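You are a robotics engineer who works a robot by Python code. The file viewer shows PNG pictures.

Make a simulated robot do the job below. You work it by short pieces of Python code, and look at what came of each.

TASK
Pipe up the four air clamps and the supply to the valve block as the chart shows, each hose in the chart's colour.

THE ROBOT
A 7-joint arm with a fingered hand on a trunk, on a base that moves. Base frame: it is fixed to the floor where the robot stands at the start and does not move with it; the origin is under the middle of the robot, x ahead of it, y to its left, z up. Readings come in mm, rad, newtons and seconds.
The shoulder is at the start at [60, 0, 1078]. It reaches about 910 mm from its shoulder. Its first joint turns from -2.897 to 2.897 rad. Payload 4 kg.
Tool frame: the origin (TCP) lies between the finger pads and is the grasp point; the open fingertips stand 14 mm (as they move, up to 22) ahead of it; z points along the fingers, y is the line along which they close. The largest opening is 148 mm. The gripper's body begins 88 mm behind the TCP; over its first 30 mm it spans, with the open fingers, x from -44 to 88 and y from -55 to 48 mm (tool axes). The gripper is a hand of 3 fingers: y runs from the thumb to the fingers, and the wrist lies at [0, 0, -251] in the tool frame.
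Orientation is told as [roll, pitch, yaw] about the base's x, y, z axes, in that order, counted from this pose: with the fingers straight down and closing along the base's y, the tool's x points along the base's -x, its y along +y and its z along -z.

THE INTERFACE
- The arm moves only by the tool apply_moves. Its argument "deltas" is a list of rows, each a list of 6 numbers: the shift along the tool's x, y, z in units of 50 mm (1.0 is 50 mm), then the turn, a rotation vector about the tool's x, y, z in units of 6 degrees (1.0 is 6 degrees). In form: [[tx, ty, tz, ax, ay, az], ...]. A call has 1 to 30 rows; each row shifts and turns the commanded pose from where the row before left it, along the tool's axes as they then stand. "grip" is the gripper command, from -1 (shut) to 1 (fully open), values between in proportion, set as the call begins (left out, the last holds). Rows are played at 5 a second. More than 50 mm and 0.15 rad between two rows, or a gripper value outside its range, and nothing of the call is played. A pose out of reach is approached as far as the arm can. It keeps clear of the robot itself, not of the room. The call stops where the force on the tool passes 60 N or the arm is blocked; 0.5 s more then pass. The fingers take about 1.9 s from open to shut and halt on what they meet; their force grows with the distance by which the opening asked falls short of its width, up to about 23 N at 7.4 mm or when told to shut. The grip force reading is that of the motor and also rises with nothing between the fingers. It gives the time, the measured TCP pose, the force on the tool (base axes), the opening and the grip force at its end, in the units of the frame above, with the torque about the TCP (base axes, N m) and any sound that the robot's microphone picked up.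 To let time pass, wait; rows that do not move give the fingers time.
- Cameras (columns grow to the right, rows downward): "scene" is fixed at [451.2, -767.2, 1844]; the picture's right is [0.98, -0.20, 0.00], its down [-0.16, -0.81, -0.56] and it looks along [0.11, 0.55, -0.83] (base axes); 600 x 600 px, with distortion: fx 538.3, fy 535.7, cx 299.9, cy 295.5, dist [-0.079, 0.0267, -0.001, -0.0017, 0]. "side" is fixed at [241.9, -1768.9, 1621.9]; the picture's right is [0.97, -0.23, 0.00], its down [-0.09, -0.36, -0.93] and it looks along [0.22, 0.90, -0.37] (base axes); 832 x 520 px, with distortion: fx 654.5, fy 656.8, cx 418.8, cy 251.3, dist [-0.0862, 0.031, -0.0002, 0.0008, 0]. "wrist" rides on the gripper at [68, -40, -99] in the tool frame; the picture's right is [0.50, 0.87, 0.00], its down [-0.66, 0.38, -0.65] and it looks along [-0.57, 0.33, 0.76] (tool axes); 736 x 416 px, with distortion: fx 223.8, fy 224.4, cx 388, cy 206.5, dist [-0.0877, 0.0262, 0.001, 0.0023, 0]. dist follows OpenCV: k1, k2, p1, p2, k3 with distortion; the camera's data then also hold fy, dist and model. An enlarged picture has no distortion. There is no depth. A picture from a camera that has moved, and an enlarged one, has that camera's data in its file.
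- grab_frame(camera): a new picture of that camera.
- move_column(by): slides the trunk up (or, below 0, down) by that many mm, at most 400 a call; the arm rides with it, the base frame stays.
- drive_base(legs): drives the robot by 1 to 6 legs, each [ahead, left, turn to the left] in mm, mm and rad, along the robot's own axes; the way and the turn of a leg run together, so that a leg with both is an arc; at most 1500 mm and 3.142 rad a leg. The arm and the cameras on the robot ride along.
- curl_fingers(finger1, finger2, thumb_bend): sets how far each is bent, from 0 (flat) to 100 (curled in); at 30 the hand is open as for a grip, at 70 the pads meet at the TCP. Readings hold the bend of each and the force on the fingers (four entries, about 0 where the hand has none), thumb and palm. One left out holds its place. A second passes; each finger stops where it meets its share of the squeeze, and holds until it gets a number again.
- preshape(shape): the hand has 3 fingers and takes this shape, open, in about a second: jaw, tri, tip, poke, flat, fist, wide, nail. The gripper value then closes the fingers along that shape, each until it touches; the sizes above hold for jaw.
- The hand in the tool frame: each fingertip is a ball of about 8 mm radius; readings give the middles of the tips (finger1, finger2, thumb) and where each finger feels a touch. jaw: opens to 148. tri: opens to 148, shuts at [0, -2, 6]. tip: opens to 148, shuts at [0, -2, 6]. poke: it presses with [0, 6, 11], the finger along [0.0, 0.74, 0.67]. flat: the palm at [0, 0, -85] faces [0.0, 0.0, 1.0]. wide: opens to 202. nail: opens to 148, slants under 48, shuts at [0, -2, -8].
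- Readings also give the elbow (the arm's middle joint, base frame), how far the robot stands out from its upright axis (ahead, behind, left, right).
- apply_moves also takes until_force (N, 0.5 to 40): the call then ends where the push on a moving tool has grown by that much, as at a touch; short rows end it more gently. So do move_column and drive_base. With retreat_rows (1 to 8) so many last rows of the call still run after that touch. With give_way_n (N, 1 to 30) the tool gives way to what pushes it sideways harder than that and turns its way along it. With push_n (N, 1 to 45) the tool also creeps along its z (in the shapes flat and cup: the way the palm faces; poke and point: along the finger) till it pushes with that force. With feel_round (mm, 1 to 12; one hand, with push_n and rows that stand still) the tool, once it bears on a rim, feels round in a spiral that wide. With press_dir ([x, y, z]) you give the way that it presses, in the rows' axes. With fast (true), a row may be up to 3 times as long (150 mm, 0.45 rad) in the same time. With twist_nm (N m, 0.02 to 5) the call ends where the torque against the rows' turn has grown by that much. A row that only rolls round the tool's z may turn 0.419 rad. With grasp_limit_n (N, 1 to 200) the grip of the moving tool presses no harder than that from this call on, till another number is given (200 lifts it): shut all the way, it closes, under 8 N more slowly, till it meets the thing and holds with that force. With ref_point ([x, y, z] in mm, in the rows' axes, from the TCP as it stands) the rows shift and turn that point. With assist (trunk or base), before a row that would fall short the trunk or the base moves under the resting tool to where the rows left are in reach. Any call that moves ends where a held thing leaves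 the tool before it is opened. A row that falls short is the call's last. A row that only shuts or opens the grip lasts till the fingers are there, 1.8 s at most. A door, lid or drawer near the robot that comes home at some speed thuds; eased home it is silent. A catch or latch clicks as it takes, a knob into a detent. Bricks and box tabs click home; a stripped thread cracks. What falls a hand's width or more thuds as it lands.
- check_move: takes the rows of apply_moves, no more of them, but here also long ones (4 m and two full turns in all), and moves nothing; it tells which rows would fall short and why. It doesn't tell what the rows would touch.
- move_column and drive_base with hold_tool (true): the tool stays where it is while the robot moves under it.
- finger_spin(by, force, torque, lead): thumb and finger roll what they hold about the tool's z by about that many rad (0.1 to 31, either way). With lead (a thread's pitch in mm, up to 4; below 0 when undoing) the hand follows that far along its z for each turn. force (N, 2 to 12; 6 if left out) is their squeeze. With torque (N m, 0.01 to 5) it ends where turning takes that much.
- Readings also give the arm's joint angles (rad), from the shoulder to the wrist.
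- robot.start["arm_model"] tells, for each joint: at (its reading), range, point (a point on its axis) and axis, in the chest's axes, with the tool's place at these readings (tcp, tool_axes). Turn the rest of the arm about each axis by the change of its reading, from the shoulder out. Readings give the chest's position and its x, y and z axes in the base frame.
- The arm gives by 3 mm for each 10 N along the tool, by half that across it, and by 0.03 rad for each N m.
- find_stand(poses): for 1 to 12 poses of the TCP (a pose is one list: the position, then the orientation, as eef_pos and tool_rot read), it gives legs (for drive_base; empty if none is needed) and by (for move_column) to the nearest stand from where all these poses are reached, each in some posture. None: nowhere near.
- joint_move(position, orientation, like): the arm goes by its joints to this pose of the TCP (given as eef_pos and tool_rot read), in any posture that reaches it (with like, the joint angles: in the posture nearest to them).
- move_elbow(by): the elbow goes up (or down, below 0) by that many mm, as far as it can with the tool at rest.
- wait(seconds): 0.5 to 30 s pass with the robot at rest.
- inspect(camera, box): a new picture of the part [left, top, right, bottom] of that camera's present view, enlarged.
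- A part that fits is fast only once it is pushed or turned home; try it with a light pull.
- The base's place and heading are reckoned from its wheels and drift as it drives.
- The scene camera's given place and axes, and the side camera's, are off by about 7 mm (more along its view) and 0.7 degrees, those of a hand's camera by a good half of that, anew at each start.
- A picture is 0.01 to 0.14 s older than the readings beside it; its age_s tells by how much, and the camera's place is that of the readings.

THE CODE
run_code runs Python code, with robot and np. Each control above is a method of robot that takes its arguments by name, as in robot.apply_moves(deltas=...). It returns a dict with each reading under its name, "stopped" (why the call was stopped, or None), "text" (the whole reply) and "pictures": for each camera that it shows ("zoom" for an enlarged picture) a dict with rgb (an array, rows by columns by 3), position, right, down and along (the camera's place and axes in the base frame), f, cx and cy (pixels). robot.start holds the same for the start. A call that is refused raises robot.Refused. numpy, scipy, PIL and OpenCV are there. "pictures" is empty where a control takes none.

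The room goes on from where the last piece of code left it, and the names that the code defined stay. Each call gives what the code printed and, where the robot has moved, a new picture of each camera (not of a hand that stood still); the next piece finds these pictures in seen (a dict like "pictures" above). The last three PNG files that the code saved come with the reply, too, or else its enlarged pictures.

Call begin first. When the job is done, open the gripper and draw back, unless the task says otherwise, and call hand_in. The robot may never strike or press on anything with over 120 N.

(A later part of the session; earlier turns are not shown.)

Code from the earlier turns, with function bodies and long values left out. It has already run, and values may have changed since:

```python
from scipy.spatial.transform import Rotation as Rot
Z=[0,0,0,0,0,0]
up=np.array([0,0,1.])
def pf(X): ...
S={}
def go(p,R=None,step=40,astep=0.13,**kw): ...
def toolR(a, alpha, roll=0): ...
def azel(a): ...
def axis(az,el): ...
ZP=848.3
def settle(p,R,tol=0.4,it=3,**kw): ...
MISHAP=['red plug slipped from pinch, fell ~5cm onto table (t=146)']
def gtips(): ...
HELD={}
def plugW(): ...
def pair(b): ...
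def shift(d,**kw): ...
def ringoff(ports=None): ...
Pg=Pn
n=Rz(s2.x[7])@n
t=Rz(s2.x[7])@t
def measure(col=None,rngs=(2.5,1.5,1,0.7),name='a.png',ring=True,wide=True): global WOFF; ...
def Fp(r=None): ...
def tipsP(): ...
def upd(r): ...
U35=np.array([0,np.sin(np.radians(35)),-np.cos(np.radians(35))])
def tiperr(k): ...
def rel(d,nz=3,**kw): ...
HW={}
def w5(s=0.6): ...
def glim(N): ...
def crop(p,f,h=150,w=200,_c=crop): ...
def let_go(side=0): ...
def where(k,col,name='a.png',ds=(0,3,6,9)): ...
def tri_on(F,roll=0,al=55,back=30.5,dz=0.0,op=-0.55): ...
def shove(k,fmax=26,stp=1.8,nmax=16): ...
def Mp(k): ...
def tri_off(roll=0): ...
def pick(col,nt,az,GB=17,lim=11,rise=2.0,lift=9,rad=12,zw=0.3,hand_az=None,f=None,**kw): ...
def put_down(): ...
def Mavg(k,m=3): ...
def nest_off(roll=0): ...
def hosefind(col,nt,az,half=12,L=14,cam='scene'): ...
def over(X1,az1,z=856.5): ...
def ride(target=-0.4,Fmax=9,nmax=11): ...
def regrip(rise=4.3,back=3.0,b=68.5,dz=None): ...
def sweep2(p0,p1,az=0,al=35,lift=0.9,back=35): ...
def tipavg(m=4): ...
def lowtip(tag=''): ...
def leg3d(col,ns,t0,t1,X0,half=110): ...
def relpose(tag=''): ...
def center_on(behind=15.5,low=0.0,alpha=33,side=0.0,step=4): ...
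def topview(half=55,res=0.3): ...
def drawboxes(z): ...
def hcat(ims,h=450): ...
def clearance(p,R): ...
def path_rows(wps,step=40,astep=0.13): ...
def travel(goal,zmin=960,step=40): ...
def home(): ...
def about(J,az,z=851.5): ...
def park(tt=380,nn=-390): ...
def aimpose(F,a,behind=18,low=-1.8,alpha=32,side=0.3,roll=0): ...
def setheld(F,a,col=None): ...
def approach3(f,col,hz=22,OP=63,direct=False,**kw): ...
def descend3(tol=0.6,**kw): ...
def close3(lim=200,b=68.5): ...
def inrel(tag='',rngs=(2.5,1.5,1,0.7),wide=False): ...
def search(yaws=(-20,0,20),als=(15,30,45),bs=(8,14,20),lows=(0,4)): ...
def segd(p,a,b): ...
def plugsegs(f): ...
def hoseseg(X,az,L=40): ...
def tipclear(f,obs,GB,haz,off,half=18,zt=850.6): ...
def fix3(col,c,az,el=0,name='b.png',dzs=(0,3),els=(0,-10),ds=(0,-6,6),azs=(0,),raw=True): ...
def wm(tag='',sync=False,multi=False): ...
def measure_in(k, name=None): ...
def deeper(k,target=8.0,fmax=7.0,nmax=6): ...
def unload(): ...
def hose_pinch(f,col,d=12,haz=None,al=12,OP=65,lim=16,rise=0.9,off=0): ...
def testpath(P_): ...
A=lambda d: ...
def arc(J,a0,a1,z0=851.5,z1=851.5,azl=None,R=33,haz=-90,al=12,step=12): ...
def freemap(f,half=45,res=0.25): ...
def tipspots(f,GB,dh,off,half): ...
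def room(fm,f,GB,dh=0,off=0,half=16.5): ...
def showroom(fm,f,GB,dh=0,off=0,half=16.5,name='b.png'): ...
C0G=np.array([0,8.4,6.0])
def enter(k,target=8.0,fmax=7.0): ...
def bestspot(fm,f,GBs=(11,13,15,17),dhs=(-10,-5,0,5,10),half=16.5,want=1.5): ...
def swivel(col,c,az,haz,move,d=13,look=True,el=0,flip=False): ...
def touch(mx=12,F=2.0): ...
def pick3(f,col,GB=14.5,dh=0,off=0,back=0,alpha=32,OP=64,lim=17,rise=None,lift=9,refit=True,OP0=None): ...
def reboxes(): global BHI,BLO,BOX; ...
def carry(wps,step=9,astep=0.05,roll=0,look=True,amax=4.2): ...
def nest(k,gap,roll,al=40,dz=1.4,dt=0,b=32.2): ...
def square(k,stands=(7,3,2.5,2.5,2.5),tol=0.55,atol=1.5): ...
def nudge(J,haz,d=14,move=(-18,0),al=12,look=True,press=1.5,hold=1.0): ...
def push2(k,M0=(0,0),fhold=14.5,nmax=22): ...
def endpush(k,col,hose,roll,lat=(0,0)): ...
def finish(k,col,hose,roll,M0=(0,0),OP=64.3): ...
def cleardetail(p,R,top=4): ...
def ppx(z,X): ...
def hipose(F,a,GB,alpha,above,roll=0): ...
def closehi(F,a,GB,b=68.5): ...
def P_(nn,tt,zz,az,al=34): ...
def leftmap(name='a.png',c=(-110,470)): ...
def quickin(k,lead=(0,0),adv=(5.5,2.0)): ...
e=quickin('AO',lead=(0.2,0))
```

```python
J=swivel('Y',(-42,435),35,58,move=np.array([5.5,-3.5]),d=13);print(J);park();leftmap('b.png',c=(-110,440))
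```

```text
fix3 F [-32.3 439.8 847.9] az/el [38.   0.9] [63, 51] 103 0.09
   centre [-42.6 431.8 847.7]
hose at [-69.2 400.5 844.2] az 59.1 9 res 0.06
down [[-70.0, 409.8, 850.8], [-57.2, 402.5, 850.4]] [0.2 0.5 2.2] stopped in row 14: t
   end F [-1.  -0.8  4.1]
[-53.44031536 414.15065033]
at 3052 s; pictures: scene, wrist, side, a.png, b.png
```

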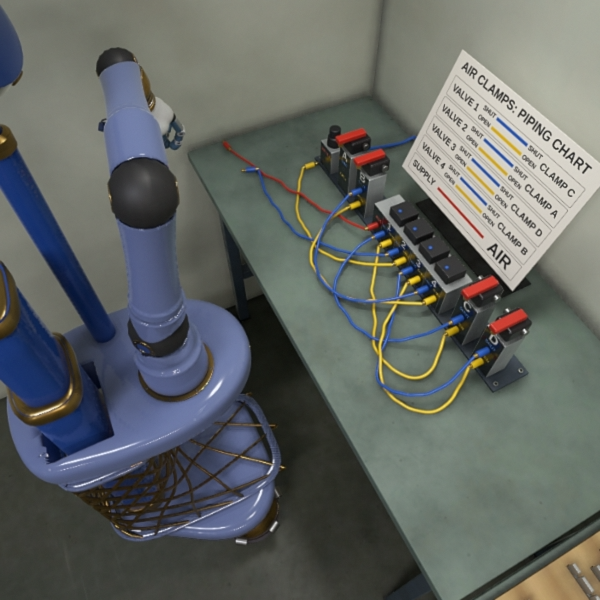

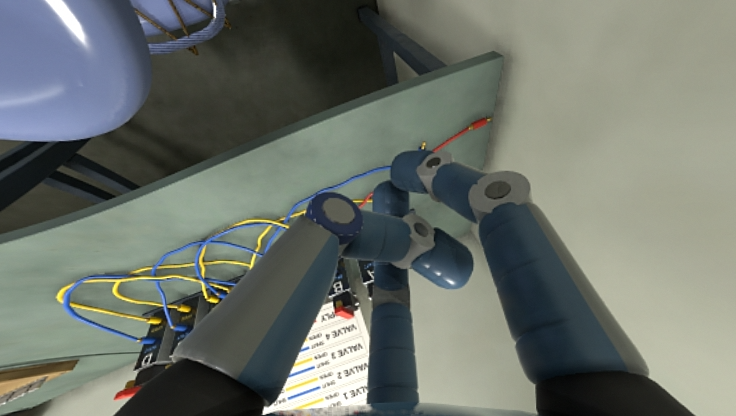

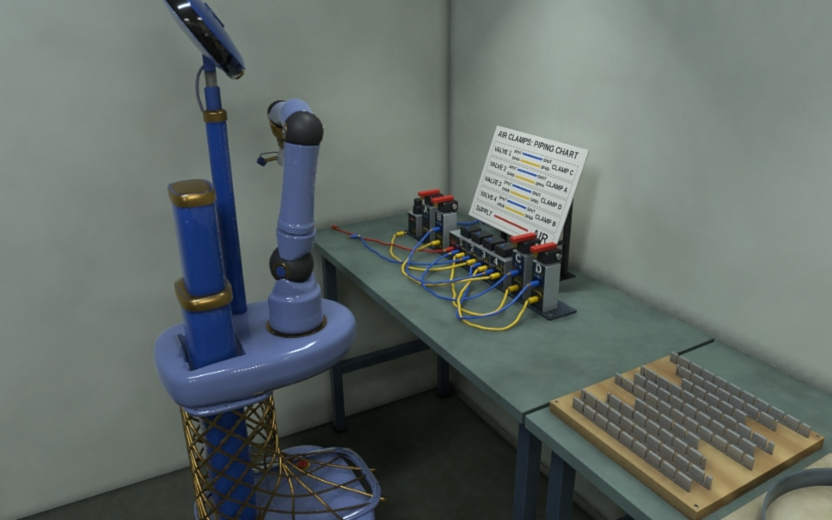

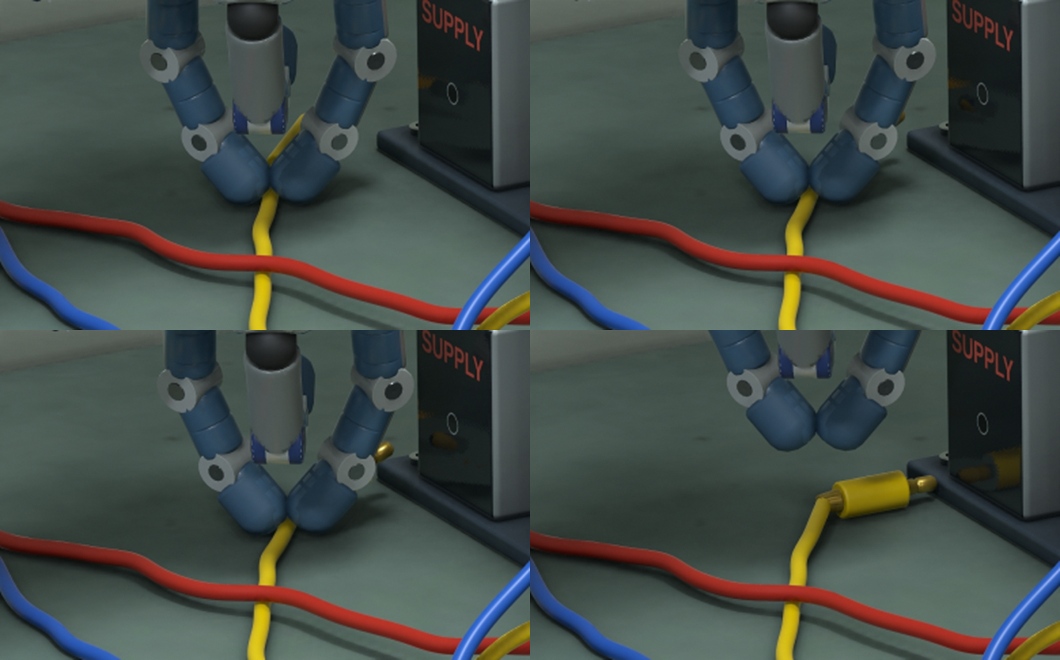

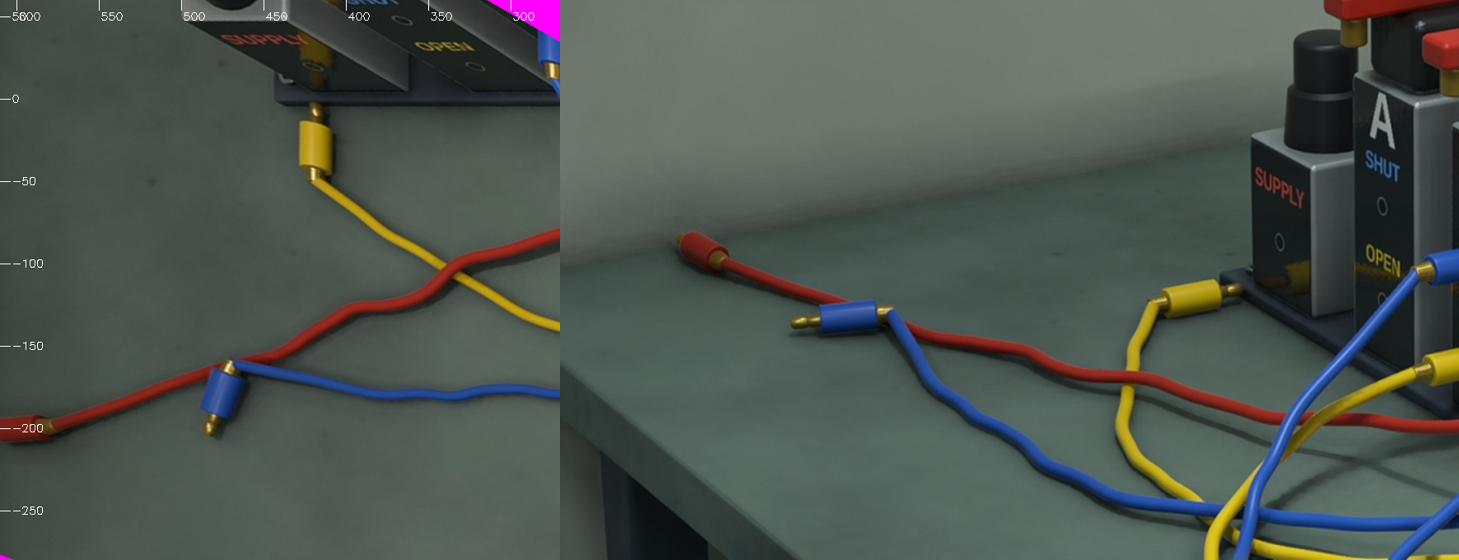

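```python
f=fix3('Y',[-30,416,848],0,dzs=(0,),els=(0,),name=None)
pick3(f,'Y',alpha=34,rise=0.4,GB=17,dh=0,off=0,lim=19)
f=measure(name='a.png')
```

```text
fix3 F [-18.4 414.7 847.8] az/el [-1.2  0.8] [69, 67] 130 0.11
   centre [-31.4 415.  847.6]
   above inl 135 [47, 62, 44] behind 16.9 side -1.0 low 19.1 yaw -0.0 alpha 34.0
   refit d [-1.1  0.4  1.5] [ 0.2 -0.1]
touch [[-34.5, 433.3, 850.4], [-36.4, 400.2, 849.8]] [0.2 0.2 2.6] stopped in row 9: th
rise 0.4 bend [65.0, 67.0] ff [5.8, 5.4] gap 25.3 F [-0.3 -0.7  5.3]
held behind 12.4 above 0.4 yaw -10.5 alpha 35.5 inl 28 c [3. 6. 7.] gap 23.3 ff [4.9, 3.8] F [ 0.1 -1.1  2. ]
held F [-23.1 415.6 847.7] az/el [-12.6   0.5] [32, 42, 32] 89 0.13
   tip [ -9.4 412.6 847.9] yaw/alpha [-11.6  34.2] pinch behind 14.6 side 1.0 above 2.6 woff [0. 0. 0.]
at 3065 s; pictures: scene, wrist, side, a.png
```

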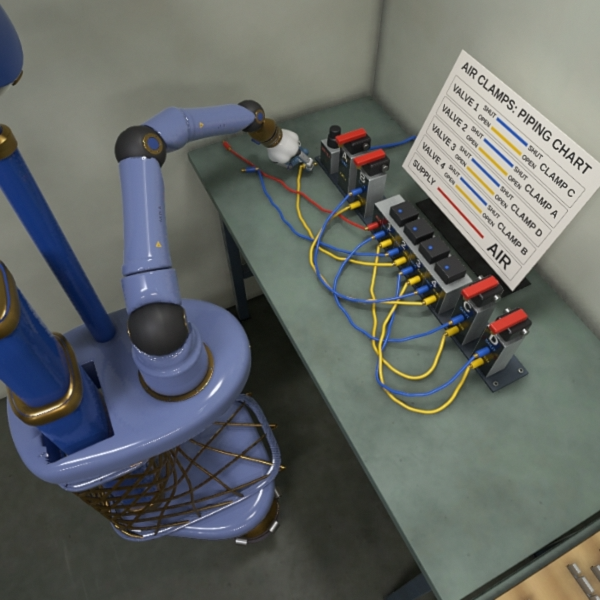

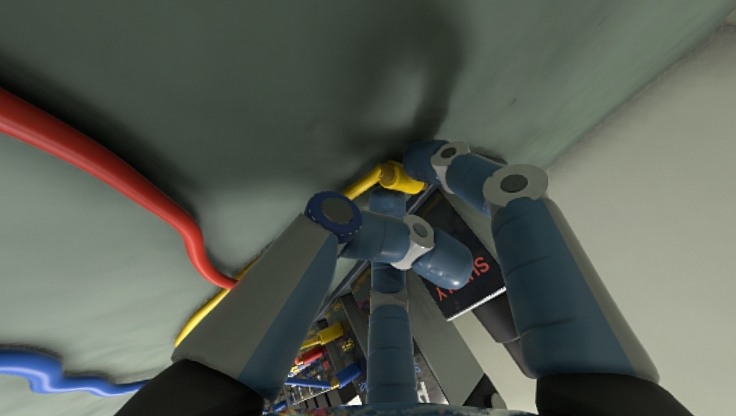

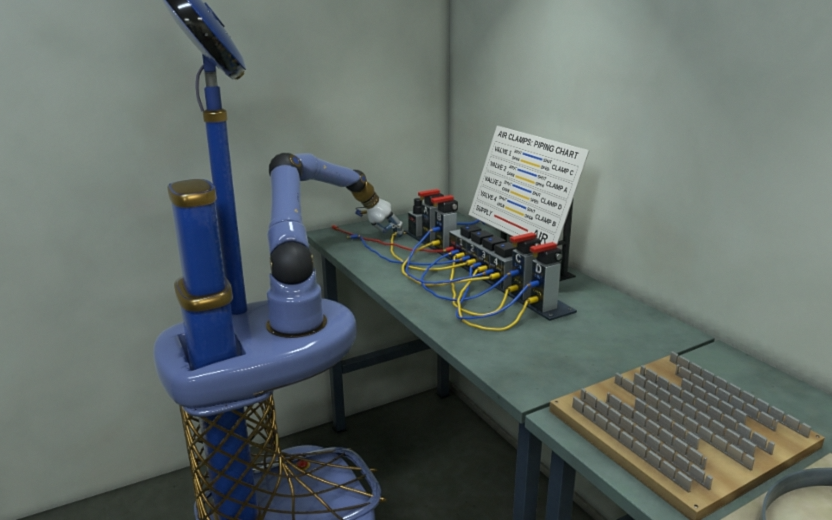

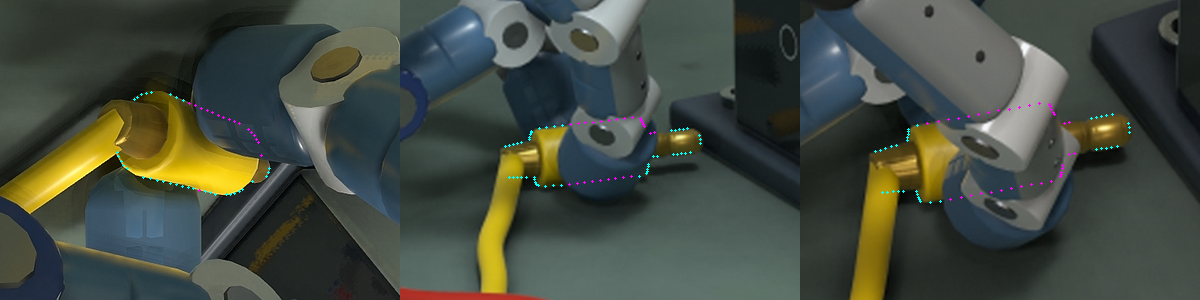

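```python
print(S['r']['text'][:1200]);print(tipsP().round(1),pf(S['p']).round(1))
```

```text
time: 3065.5
eef_pos: [649.5, 342.0, 851.9]
tool_rot: [0.605, 0.001, -1.3]
force: [0.4, -1.0, 2.0]
moment: [0.02, 0.02, 0.0]
gripper_width: 38.2
grasp_force: 4.1
shape: fingers
bend: [64.0, 69.0, 100.0]
finger forces: [4.9, 3.8, 0.1, 0.1, 0.0, 0.1]
fingertips: [[14.6, 8.1, 7.8], [-8.3, 4.5, 5.6], [0.7, 29.3, -37.9]]
touch: [[11.2, 4.9, 10.7], [-3.8, 4.0, 8.4], -]
joint angles: [-1.37, 0.96, -0.88, 1.37, 0.374, 0.63, 0.651]
elbow: [286.4, 91.8, 1162.8]
joints allow a turn about the tool's z of: [2.793, -4.538]
trunk travel left (down, up): [-424.0, 166.0]
robot x, y, heading: [219.1, -215.3, 0.263]
stands out: [584.0, 331.0, 516.0, 318.0]
chest position: [219.6, -212.1, 987.8]
chest axes: [[0.9651, 0.2618, 0.0001], [-0.2618, 0.9651, 0.0], [-0.0001, 0.0, 1.0]]
stops so far: 1, the hardest at 103 N
stopped in row 2: the held thing left the tool; the commanded pose is now the measured one
[-37.1 419.7 850.2] [-46.2 416.7 852.1]
at 3065 s; pictures: none, as the robot has not moved
```

```python
def pick4(f,col,GB=16,alpha=34,lim=17,mid=65.3,rise=0.3,lift=9):
    def pose(F,a):
        az,el=azel(a);lean=np.clip(alpha+np.degrees(el),5,44);ah=axis(az,0);G=toolR(ah,lean);c=F-GB*a
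        c=c*[1,1,0]+up*max(c[2],850.8);return c-G@C0G,G,ah,lean
    glim(lim);pair(64);F,a=f['F'],f['a'];p,G,ah,lean=pose(F,a)
    if np.linalg.norm(p+up*22-S['p'])<30 and S['p'][2]>ZP+18: go(p+up*22,G,step=10)
    else: travel((p+up*22,G))
    w5(0.5);setheld(F,a,col);o=inrel('above',rngs=(3,2,1.2,0.8));F2,a2=plugW();d=(F2-13*a2)-(F-13*a);print('   refit d',(d@np.stack([n,t,up],1)).round(1),np.degrees(np.array(azel(a2))-azel(a)).round(1))
    if o['inl']>=30 and np.linalg.norm(d)<5: F=F+0.7*d*[1,1,0]
    p,G,ah,lean=pose(F,a);go(p+up*14,G,step=10);settle(p+up*5,G,tol=0.7,it=2);z=touch(13,1.5)
    if z.mean()>853.2: raise RuntimeError('tips stopped high')
    rel(up*3.0,nz=1);r=pair(mid);g=gtips();print('mid',r['bend'][:2],r['finger forces'][:2],'gap %.1f'%np.linalg.norm(g[0]-g[1]),tipsP().round(1),Fp().round(1))
    z=touch(6,1.0)
    if Fp()[2]>1.2: shift(up*rise)
    setheld(F,a);r=pair(68.5);g=gtips();print('closed',r['bend'][:2],'ff',r['finger forces'][:2],'gap %.1f'%np.linalg.norm(g[0]-g[1]),'F',Fp().round(1),tipsP().round(1))
    if min(r['finger forces'][:2])<1.5: raise RuntimeError('no hold')
    S['holding']=True;al=np.arctan2(HELD['a'][2],HELD['a'][1]);ah_=np.array([0.4*HELD['a'][0],np.cos(al),np.sin(al)]);ah_/=np.linalg.norm(ah_)
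    HELD.update(F=g[:2].mean(0)+GB*ah_-1.5*U35,a=ah_);HW.clear()
    r=rel(up*lift,step=3,nz=1);print(r['stopped'] or '');wm('held',multi=True,sync=True)
    if min(S['r']['finger forces'][:2])<1.2: raise RuntimeError('lost')
S['holding']=False;pair(63.5);rel(up*24,step=6,nz=1)
f=fix3('Y',[-35,418,848],-12,dzs=(0,),els=(0,),name=None)
pick4(f,'Y',GB=16.5);f=measure(name='a.png')
```

```text
fix3 F [-22.3 413.3 847.7] az/el [-14.9   0.4] [53, 70] 117 0.12
   centre [-34.8 416.7 847.6]
   above inl 152 [47, 71, 54] behind 19.8 side 0.4 low 22.5 yaw 0.4 alpha 34.3
   refit d [-0.1  0.1  1.7] [ 0.4 -0.1]
touch [[-35.3, 432.1, 850.2], [-42.7, 399.5, 850.3]] [-0.2  0.2  0.2] stopped in row 8: th
mid [65.0, 65.0] [0.0, 0.0] gap 29.1 [-37.7 415.  854.6] [-0.1  0.4  0.3]
touch [[-33.6, 430.1, 849.7], [-42.6, 402.2, 851.5]] [-0.3  0.   1.7] stopped in row 6: th
closed [66.0, 66.0] ff [6.9, 7.9] gap 24.4 F [-0.1 -0.   3.8] [-40.  417.2 849.5]

held behind 17.3 above 3.2 yaw 1.3 alpha 34.0 inl 26 c [1. 6. 7.] gap 24.5 ff [6.2, 6.2] F [ 0.1 -0.1 -0.7]
held F [-24.4 414.3 853. ] az/el [-15.   -2.2] [31, 45, 38] 97 0.1
   tip [-10.9 410.7 852.5] yaw/alpha [-0.2 36.8] pinch behind 16.6 side 0.3 above 2.8 woff [ 1.   1.1 -0.3]
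at 3082 s; pictures: scene, wrist, side, a.png
```

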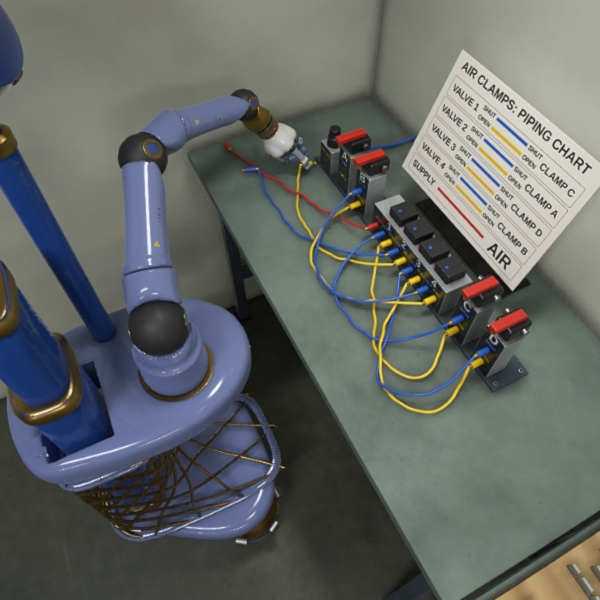

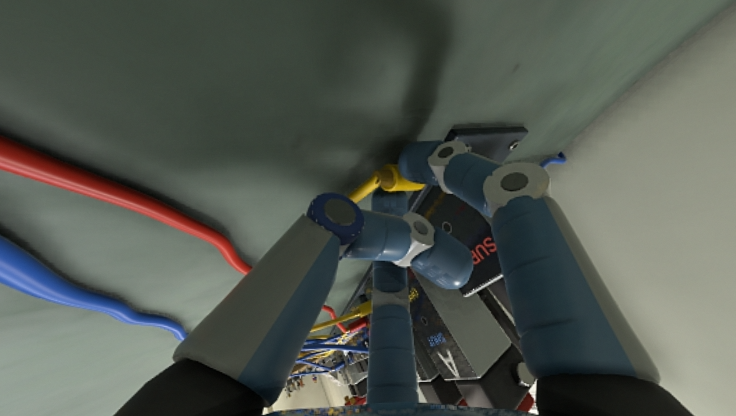

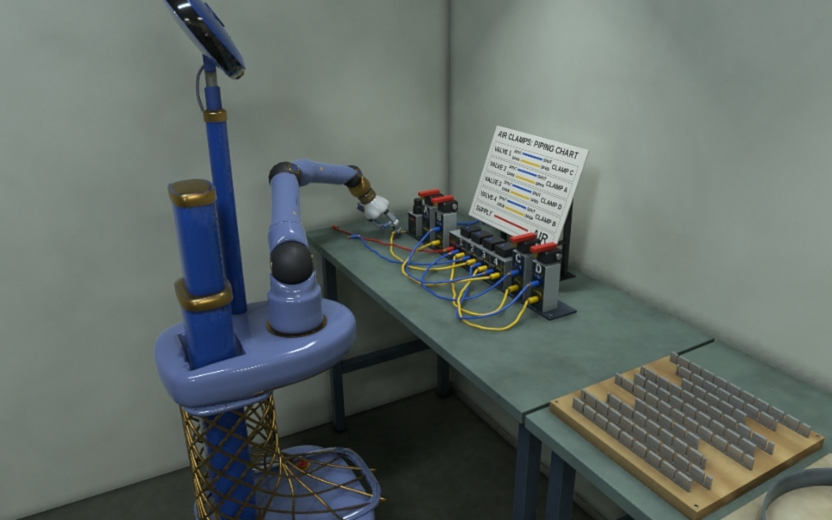

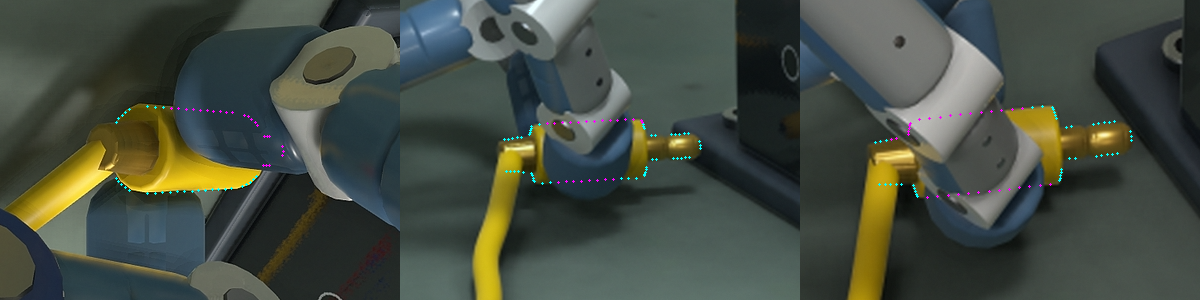

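```python
carry([(-23,385,874,-5),(-24,340,886,0),(-26,272,890,0),(-24,290.7,879.5,0)],amax=3.9,step=10)
f=measure(name=None);print(tiperr('AO').round(1))
```

```text
[-23, 385, 874, -5] behind 17.3 above 2.2 yaw -0.1 alpha 34.9 inl 27 c [1. 6. 7.] gap 23.8 ff [6.4, 6.1] F [ 0.7  0.6 -0.1]
[-24, 340, 886, 0] behind 17.3 above 2.5 yaw -1.9 alpha 35.0 inl 26 c [1. 6. 7.] gap 23.8 ff [6.3, 6.1] F [-0.  -0.4  0.1]
[-26, 272, 890, 0] behind 17.2 above 2.3 yaw -0.1 alpha 34.5 inl 29 c [1. 6. 7.] gap 23.8 ff [6.2, 6.0] F [ 0.6 -0.2 -0.7]
[-24, 291, 880, 0] behind 17.1 above 2.2 yaw -0.4 alpha 35.0 inl 25 c [1. 6. 7.] gap 23.8 ff [6.3, 6.1] F [ 1.1 -0.2 -0.1]
held F [-24.8 289.8 877.9] az/el [-2.5 -1.3] [25, 39, 29] 83 0.12
   tip [-10.8 289.2 877.6] yaw/alpha [-3. 36.] pinch behind 18.3 side -1.3 above 3.5 woff [-0.3  0.4 -0.3]
[-10.8  -1.5  -1.2]
at 3088 s; pictures: scene, wrist, side, 5290_zoom.png, 5291_zoom.png, 5292_zoom.png
```

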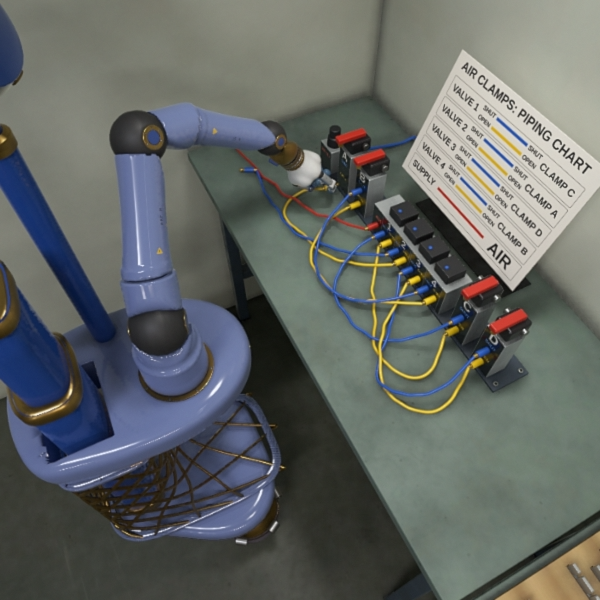

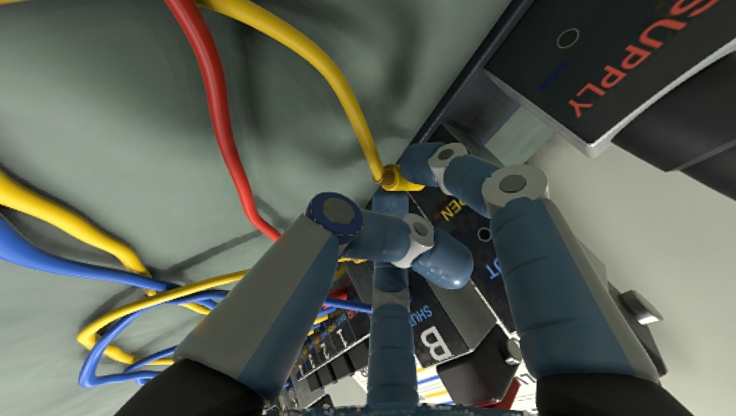

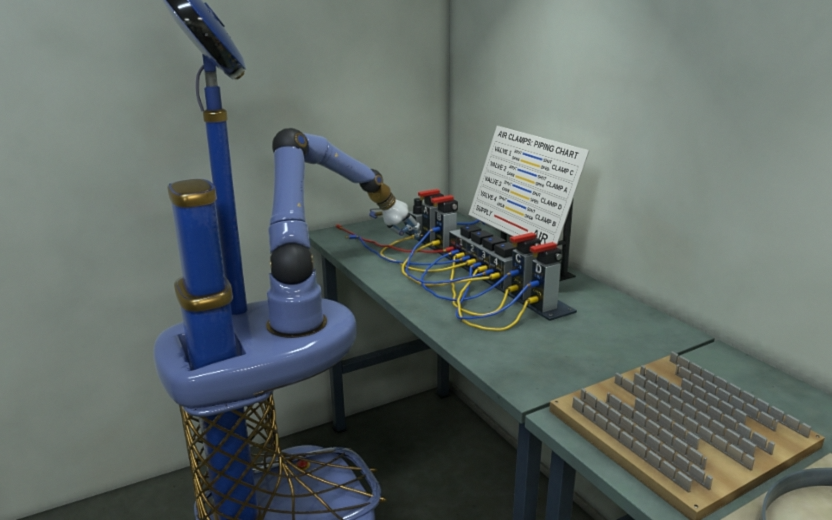

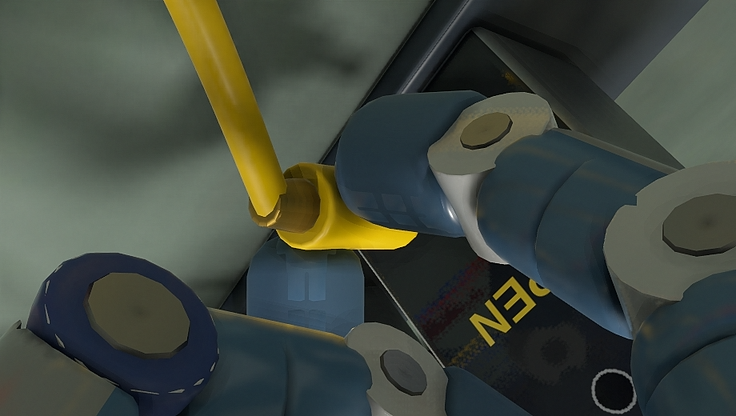

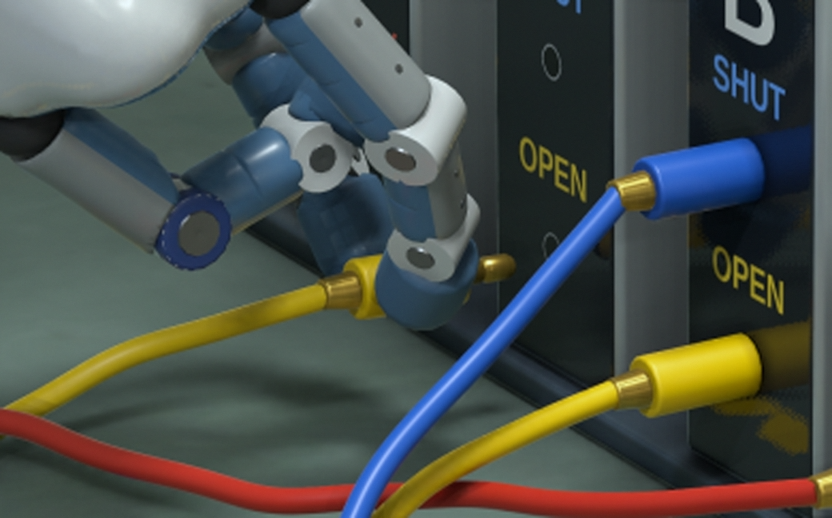

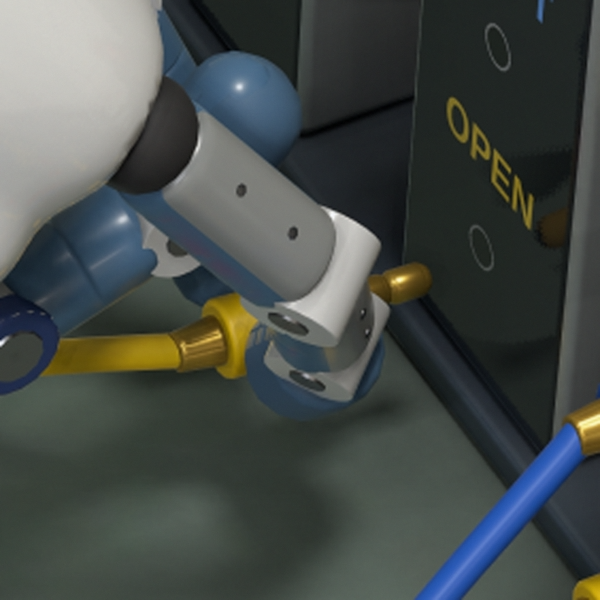

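```python
for k in ('AS','SUP'):
    try: print(k,ringoff(k))
    except Exception as e: print(k,repr(e)[:200])
```

```text
AS KeyError('A')
SUP KeyError('S')
at 3088 s; pictures: none, as the robot has not moved
```

```python
dep=enter('AO')
```

```text
held F [-24.8 289.8 878. ] az/el [-2.6 -1.1] [29, 40, 30] 89 0.1
   tip [-10.8 289.2 877.7] yaw/alpha [-3.1 35.8] pinch behind 18.3 side -1.3 above 3.5 woff [-0.3  0.4 -0.3]
   err [-10.8  -1.6  -1.1]
held F [-17.9 291.2 878.4] az/el [-0.2 -0.6] [29, 33, 28] 85 0.08
   tip [ -3.9 291.1 878.2] yaw/alpha [-3.  36.2] pinch behind 17.8 side -0.6 above 1.7 woff [ 0.1  0.3 -1.8]
   err [-3.9  0.4 -0.6]
held F [-17.9 291.1 879. ] az/el [-0.8 -0.3] [31, 33, 28] 86 0.09
   tip [ -3.9 290.9 879. ] yaw/alpha [-3.6 36. ] pinch behind 15.9 side 0.5 above 3.3 woff [ 0.3  0.5 -1.1]
   err [-3.9  0.2  0.1]
   depth 2.7 az -1.7 el 0.4 inl 80 F [-0.5 -0.4 -0.1] ff [6.3, 6.3] tips [[-29.0, 12.0, 4.0], [-29.0, -12.0, 5.0]]
   depth 3.6 az -0.1 el -0.7 inl 77 F [-1.5  0.4 -0.1] ff [6.7, 6.2] tips [[-29.0, 10.0, 3.0], [-28.0, -13.0, 5.0]]
   depth 4.3 az -0.5 el -0.6 inl 75 F [-2.8  0.5  0.4] ff [6.8, 6.5] tips [[-27.0, 10.0, 4.0], [-28.0, -13.0, 4.0]]
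   depth 4.8 az -0.0 el -0.2 inl 78 F [-3.5  0.5  0.2] ff [6.9, 6.4] tips [[-26.0, 11.0, 4.0], [-26.0, -13.0, 4.0]]
   depth 5.2 az 1.3 el -0.5 inl 75 F [-4.4  0.5  0.7] ff [7.2, 6.6] tips [[-25.0, 10.0, 4.0], [-24.0, -14.0, 4.0]]
   depth 7.6 az 0.7 el -0.5 inl 77 F [-3.   0.6  0.4] ff [7.0, 6.5] tips [[-24.0, 10.0, 5.0], [-23.0, -14.0, 5.0]]
   depth 7.9 az 0.7 el -0.1 inl 78 F [-4.   0.2  0.2] ff [7.0, 6.7] tips [[-23.0, 11.0, 4.0], [-23.0, -13.0, 4.0]]
   depth 11.3 az -2.5 el -4.3 inl 19 F [-2.5  1.   1.6] ff [3.7, 2.3] tips [[-17.0, 6.0, 9.0], [-15.0, -10.0, 10.0]]
at 3100 s; pictures: scene, wrist, side, 5351_zoom.png, 5352_zoom.png, 5353_zoom.png
```

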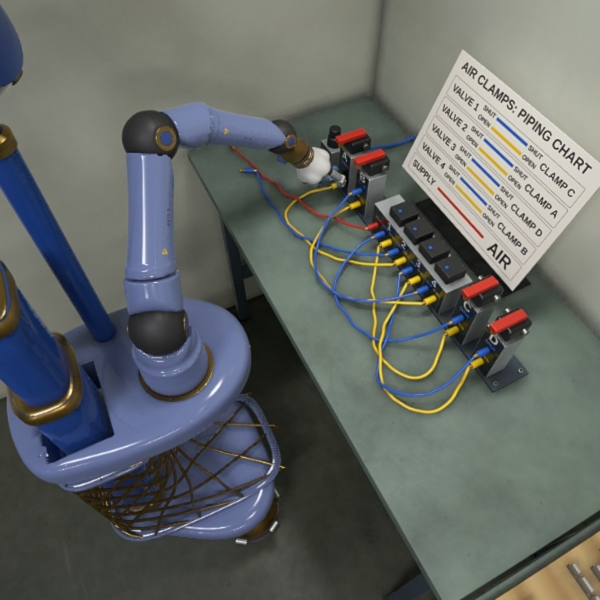

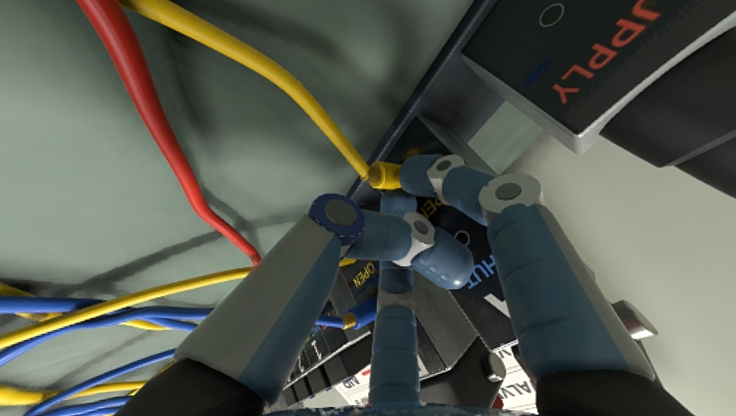

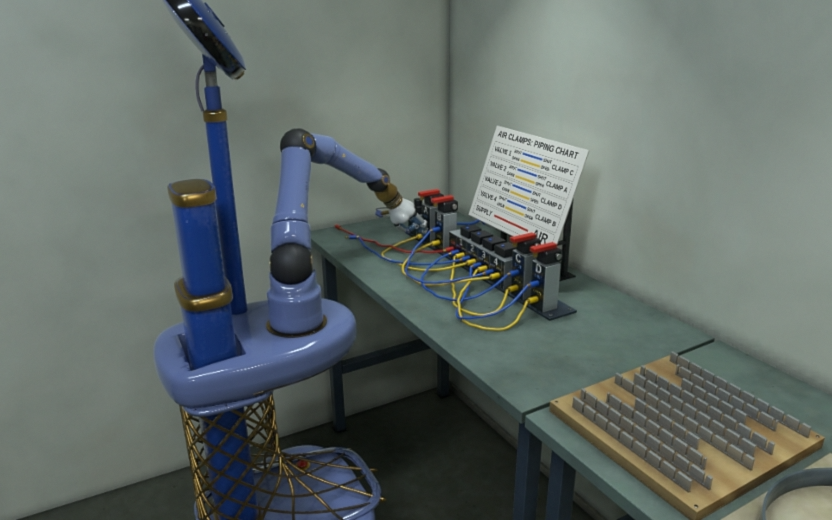

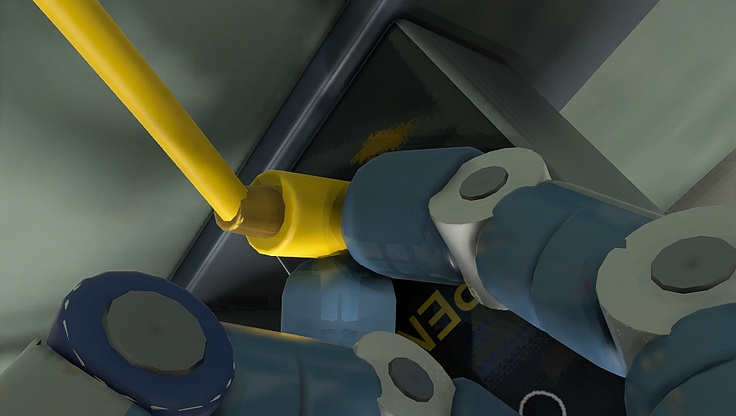

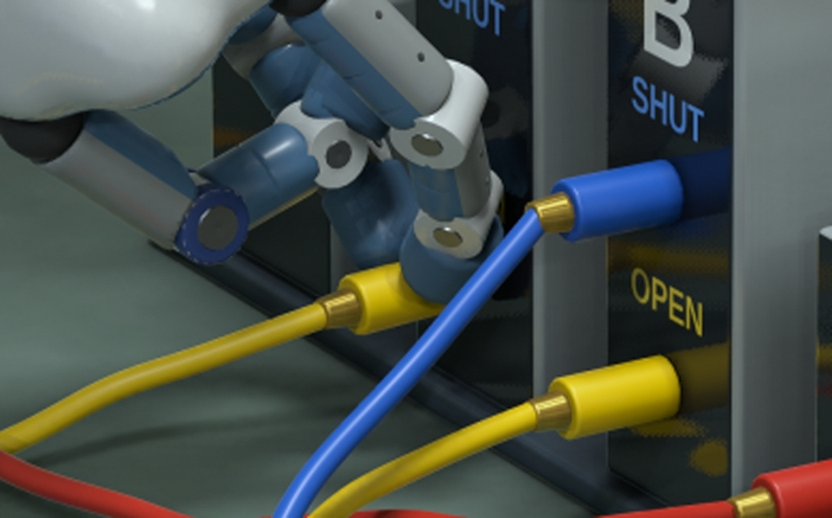

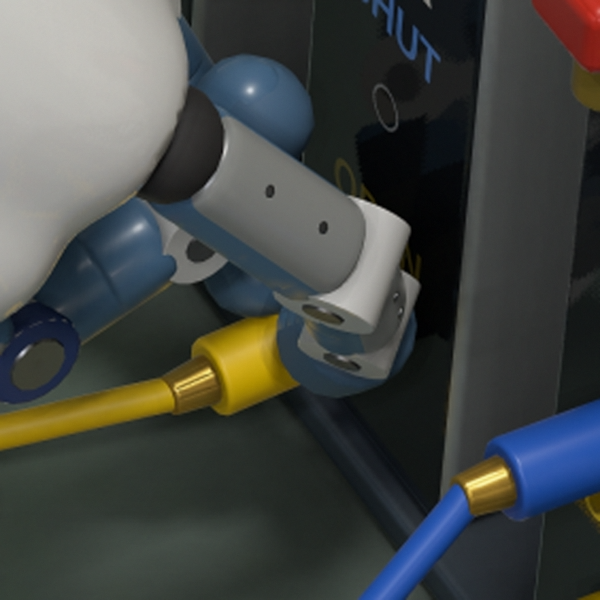

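```python
S['holding']=False;pair(64.3);glim(200);rel(-n*4,nz=2);setheld(Pg['AO']-5.9*n,n);dep,az,el=measure_in('AO','a.png')
```

```text
depth 8.4 az 1.1 el 3.4 inl 95 F [ 0.2  0.  -0. ] ff [0.0, 0.2] tips [[-21.0, 14.0, 6.0], [-20.0, -18.0, 6.0]]
at 3103 s; pictures: scene, wrist, side, a.png
```

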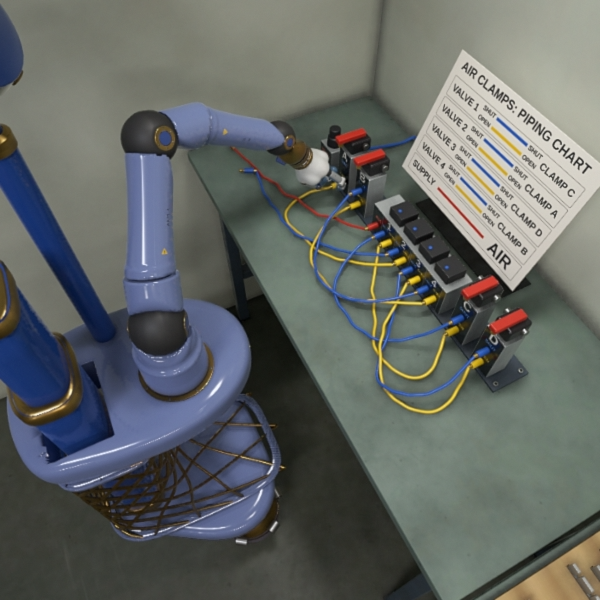

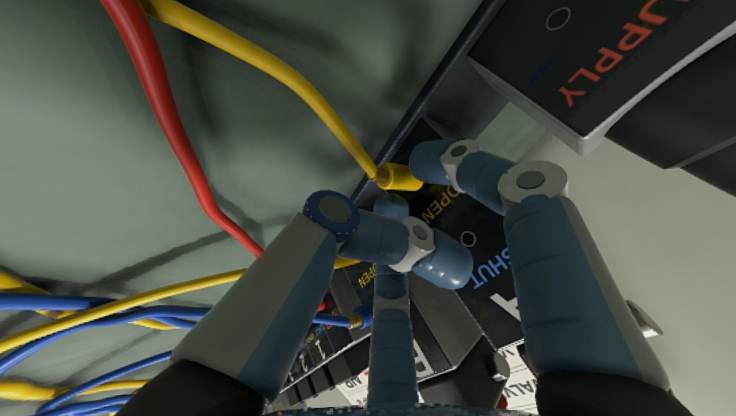

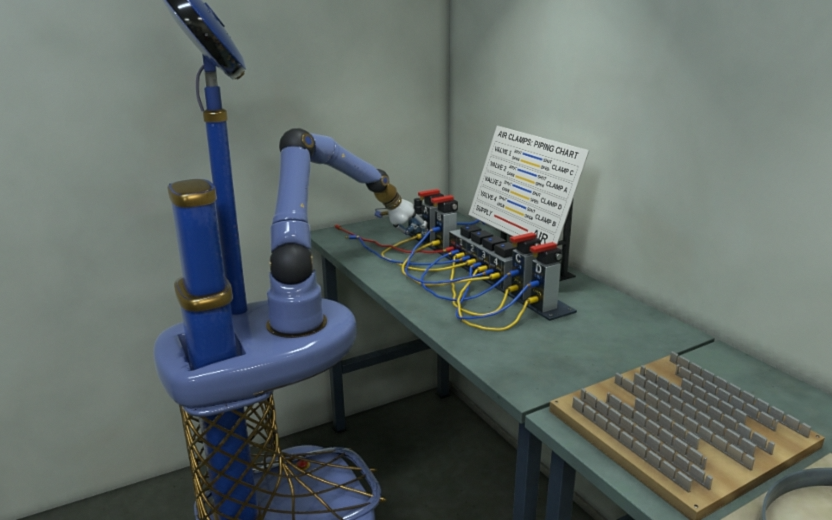

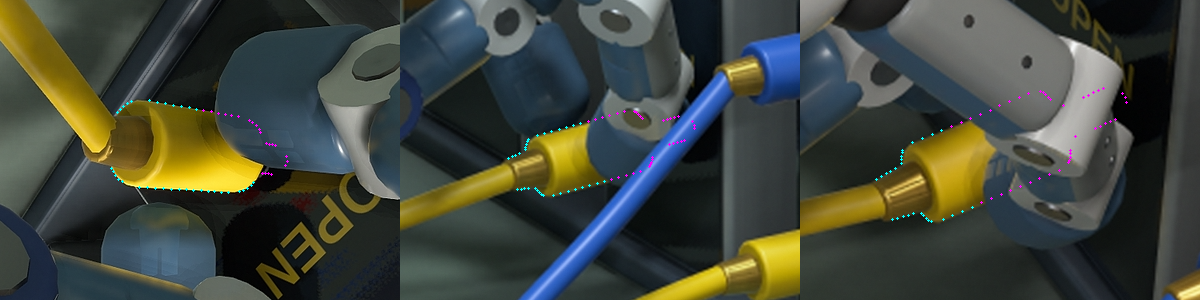

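```python
finish('AO','Y','Y1',0)
```

```text
unloaded [ 0.2  0.  -0. ]
   depth 8.4 az 0.9 el 3.4 inl 92 F [-0.  -0.1  0.1] ff [0.1, 0.1] tips [[-21.0, 14.0, 6.0], [-20.0, -18.0, 6.0]]
nest tips [[-35.0, 8.7, 1.7], [-34.4, -10.2, 1.6]] F [-0.6  0.5  2.8] ff [7.2, 6.5]
   depth 9.0 az -2.9 el 6.1 inl 36 F [-0.6  0.5  2.8] ff [7.2, 6.5] tips [[-35.0, 9.0, 2.0], [-34.0, -10.0, 2.0]]
  x 1.8 F [-2.4  1.8  2.8] Merr [ 39. -81.] tips [[-34.0, 9.0, 5.0], [-34.0, -11.0, 3.0]] ff [8.2, 6.3]
  x 3.6 F [-5.1  1.1  4.1] Merr [ 89. -78.] tips [[-36.0, 8.0, 5.0], [-35.0, -11.0, 6.0]] ff [8.7, 7.0]
  x 5.4 F [-6.1  1.9  3.8] Merr [116. -21.] tips [[-36.0, 8.0, 4.0], [-36.0, -11.0, 5.0]] ff [9.0, 7.2]
  x 7.2 F [-7.5  0.2  3.3] Merr [123. -79.] tips [[-35.0, 8.0, 4.0], [-33.0, -11.0, 4.0]] ff [8.1, 8.9]
  x 9.0 F [-7.3 -0.5  3.7] Merr [93. -5.] tips [[-34.0, 7.0, 6.0], [-33.0, -12.0, 5.0]] ff [7.2, 8.3]
  x 10.8 F [-4.3  0.5  6.5] Merr [94. 18.] tips [[-30.0, 7.0, 10.0], [-26.0, -7.0, 9.0]] ff [7.2, 6.0]
  x 12.6 F [-4.7  1.6  6.8] Merr [168. -30.] tips [[-29.0, 4.0, 9.0], [-25.0, -8.0, 9.0]] ff [7.9, 5.8]
  x 14.4 F [-4.3  1.1  6.1] Merr [154. -45.] tips [[-28.0, 4.0, 9.0], [-24.0, -8.0, 9.0]] ff [7.5, 5.8]
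False
   depth 22.3 az 26.4 el -17.3 inl 8 F [-4.3  1.1  6.1] ff [7.5, 5.8] tips [[-28.0, 4.0, 9.0], [-24.0, -8.0, 9.0]]
at 3119 s; pictures: scene, wrist, side, a.png
```

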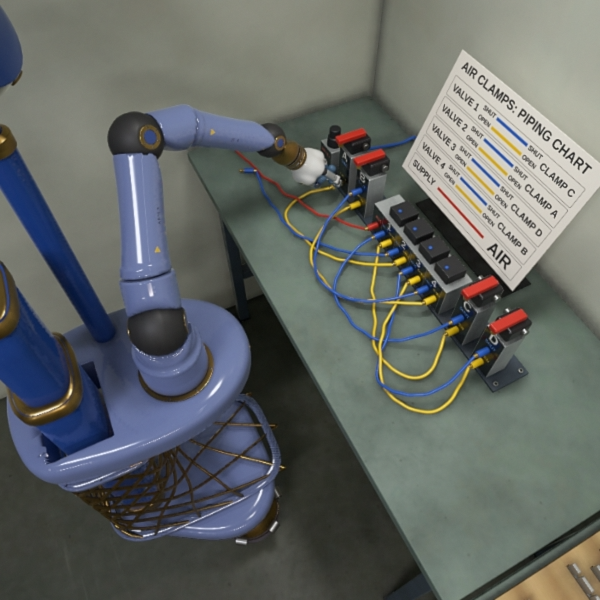

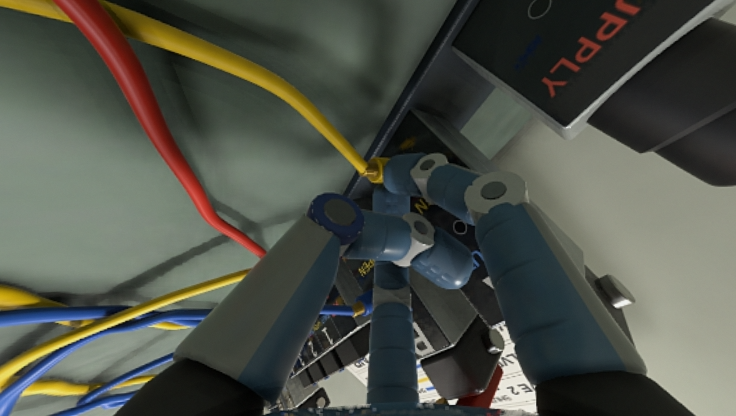

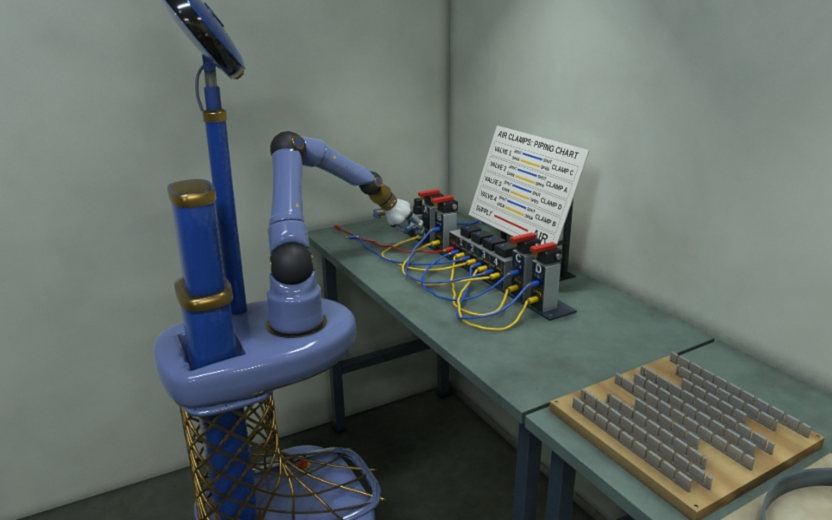

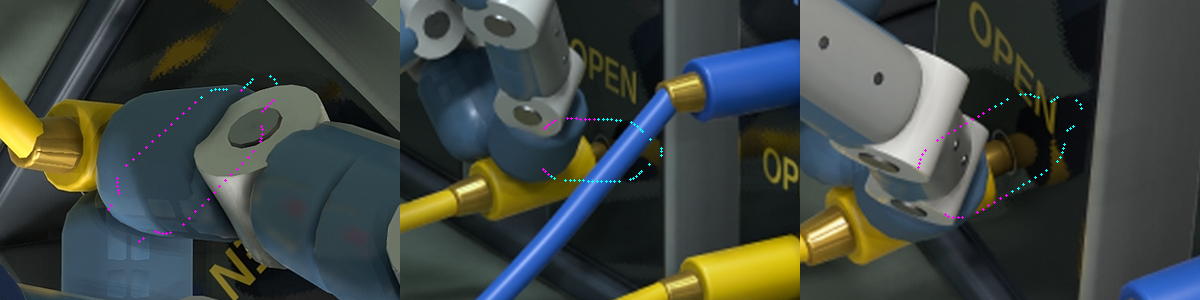

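```python
rel(up*4-n*1.5,step=2,nz=1);pair(64.0);rel(-n*3,nz=2);a_=axis(0,np.radians(8));setheld(Pg['AO']-5.9*a_,a_);dep,az,el=measure_in('AO','a.png');print(Fp().round(1))
```

```text
depth 8.2 az 0.6 el 3.5 inl 95 F [-0.  -0.2 -0.2] ff [0.0, 0.1] tips [[-22.0, 16.0, 14.0], [-22.0, -17.0, 15.0]]
[-0.  -0.2 -0.2]
at 3122 s; pictures: scene, wrist, side, a.png
```

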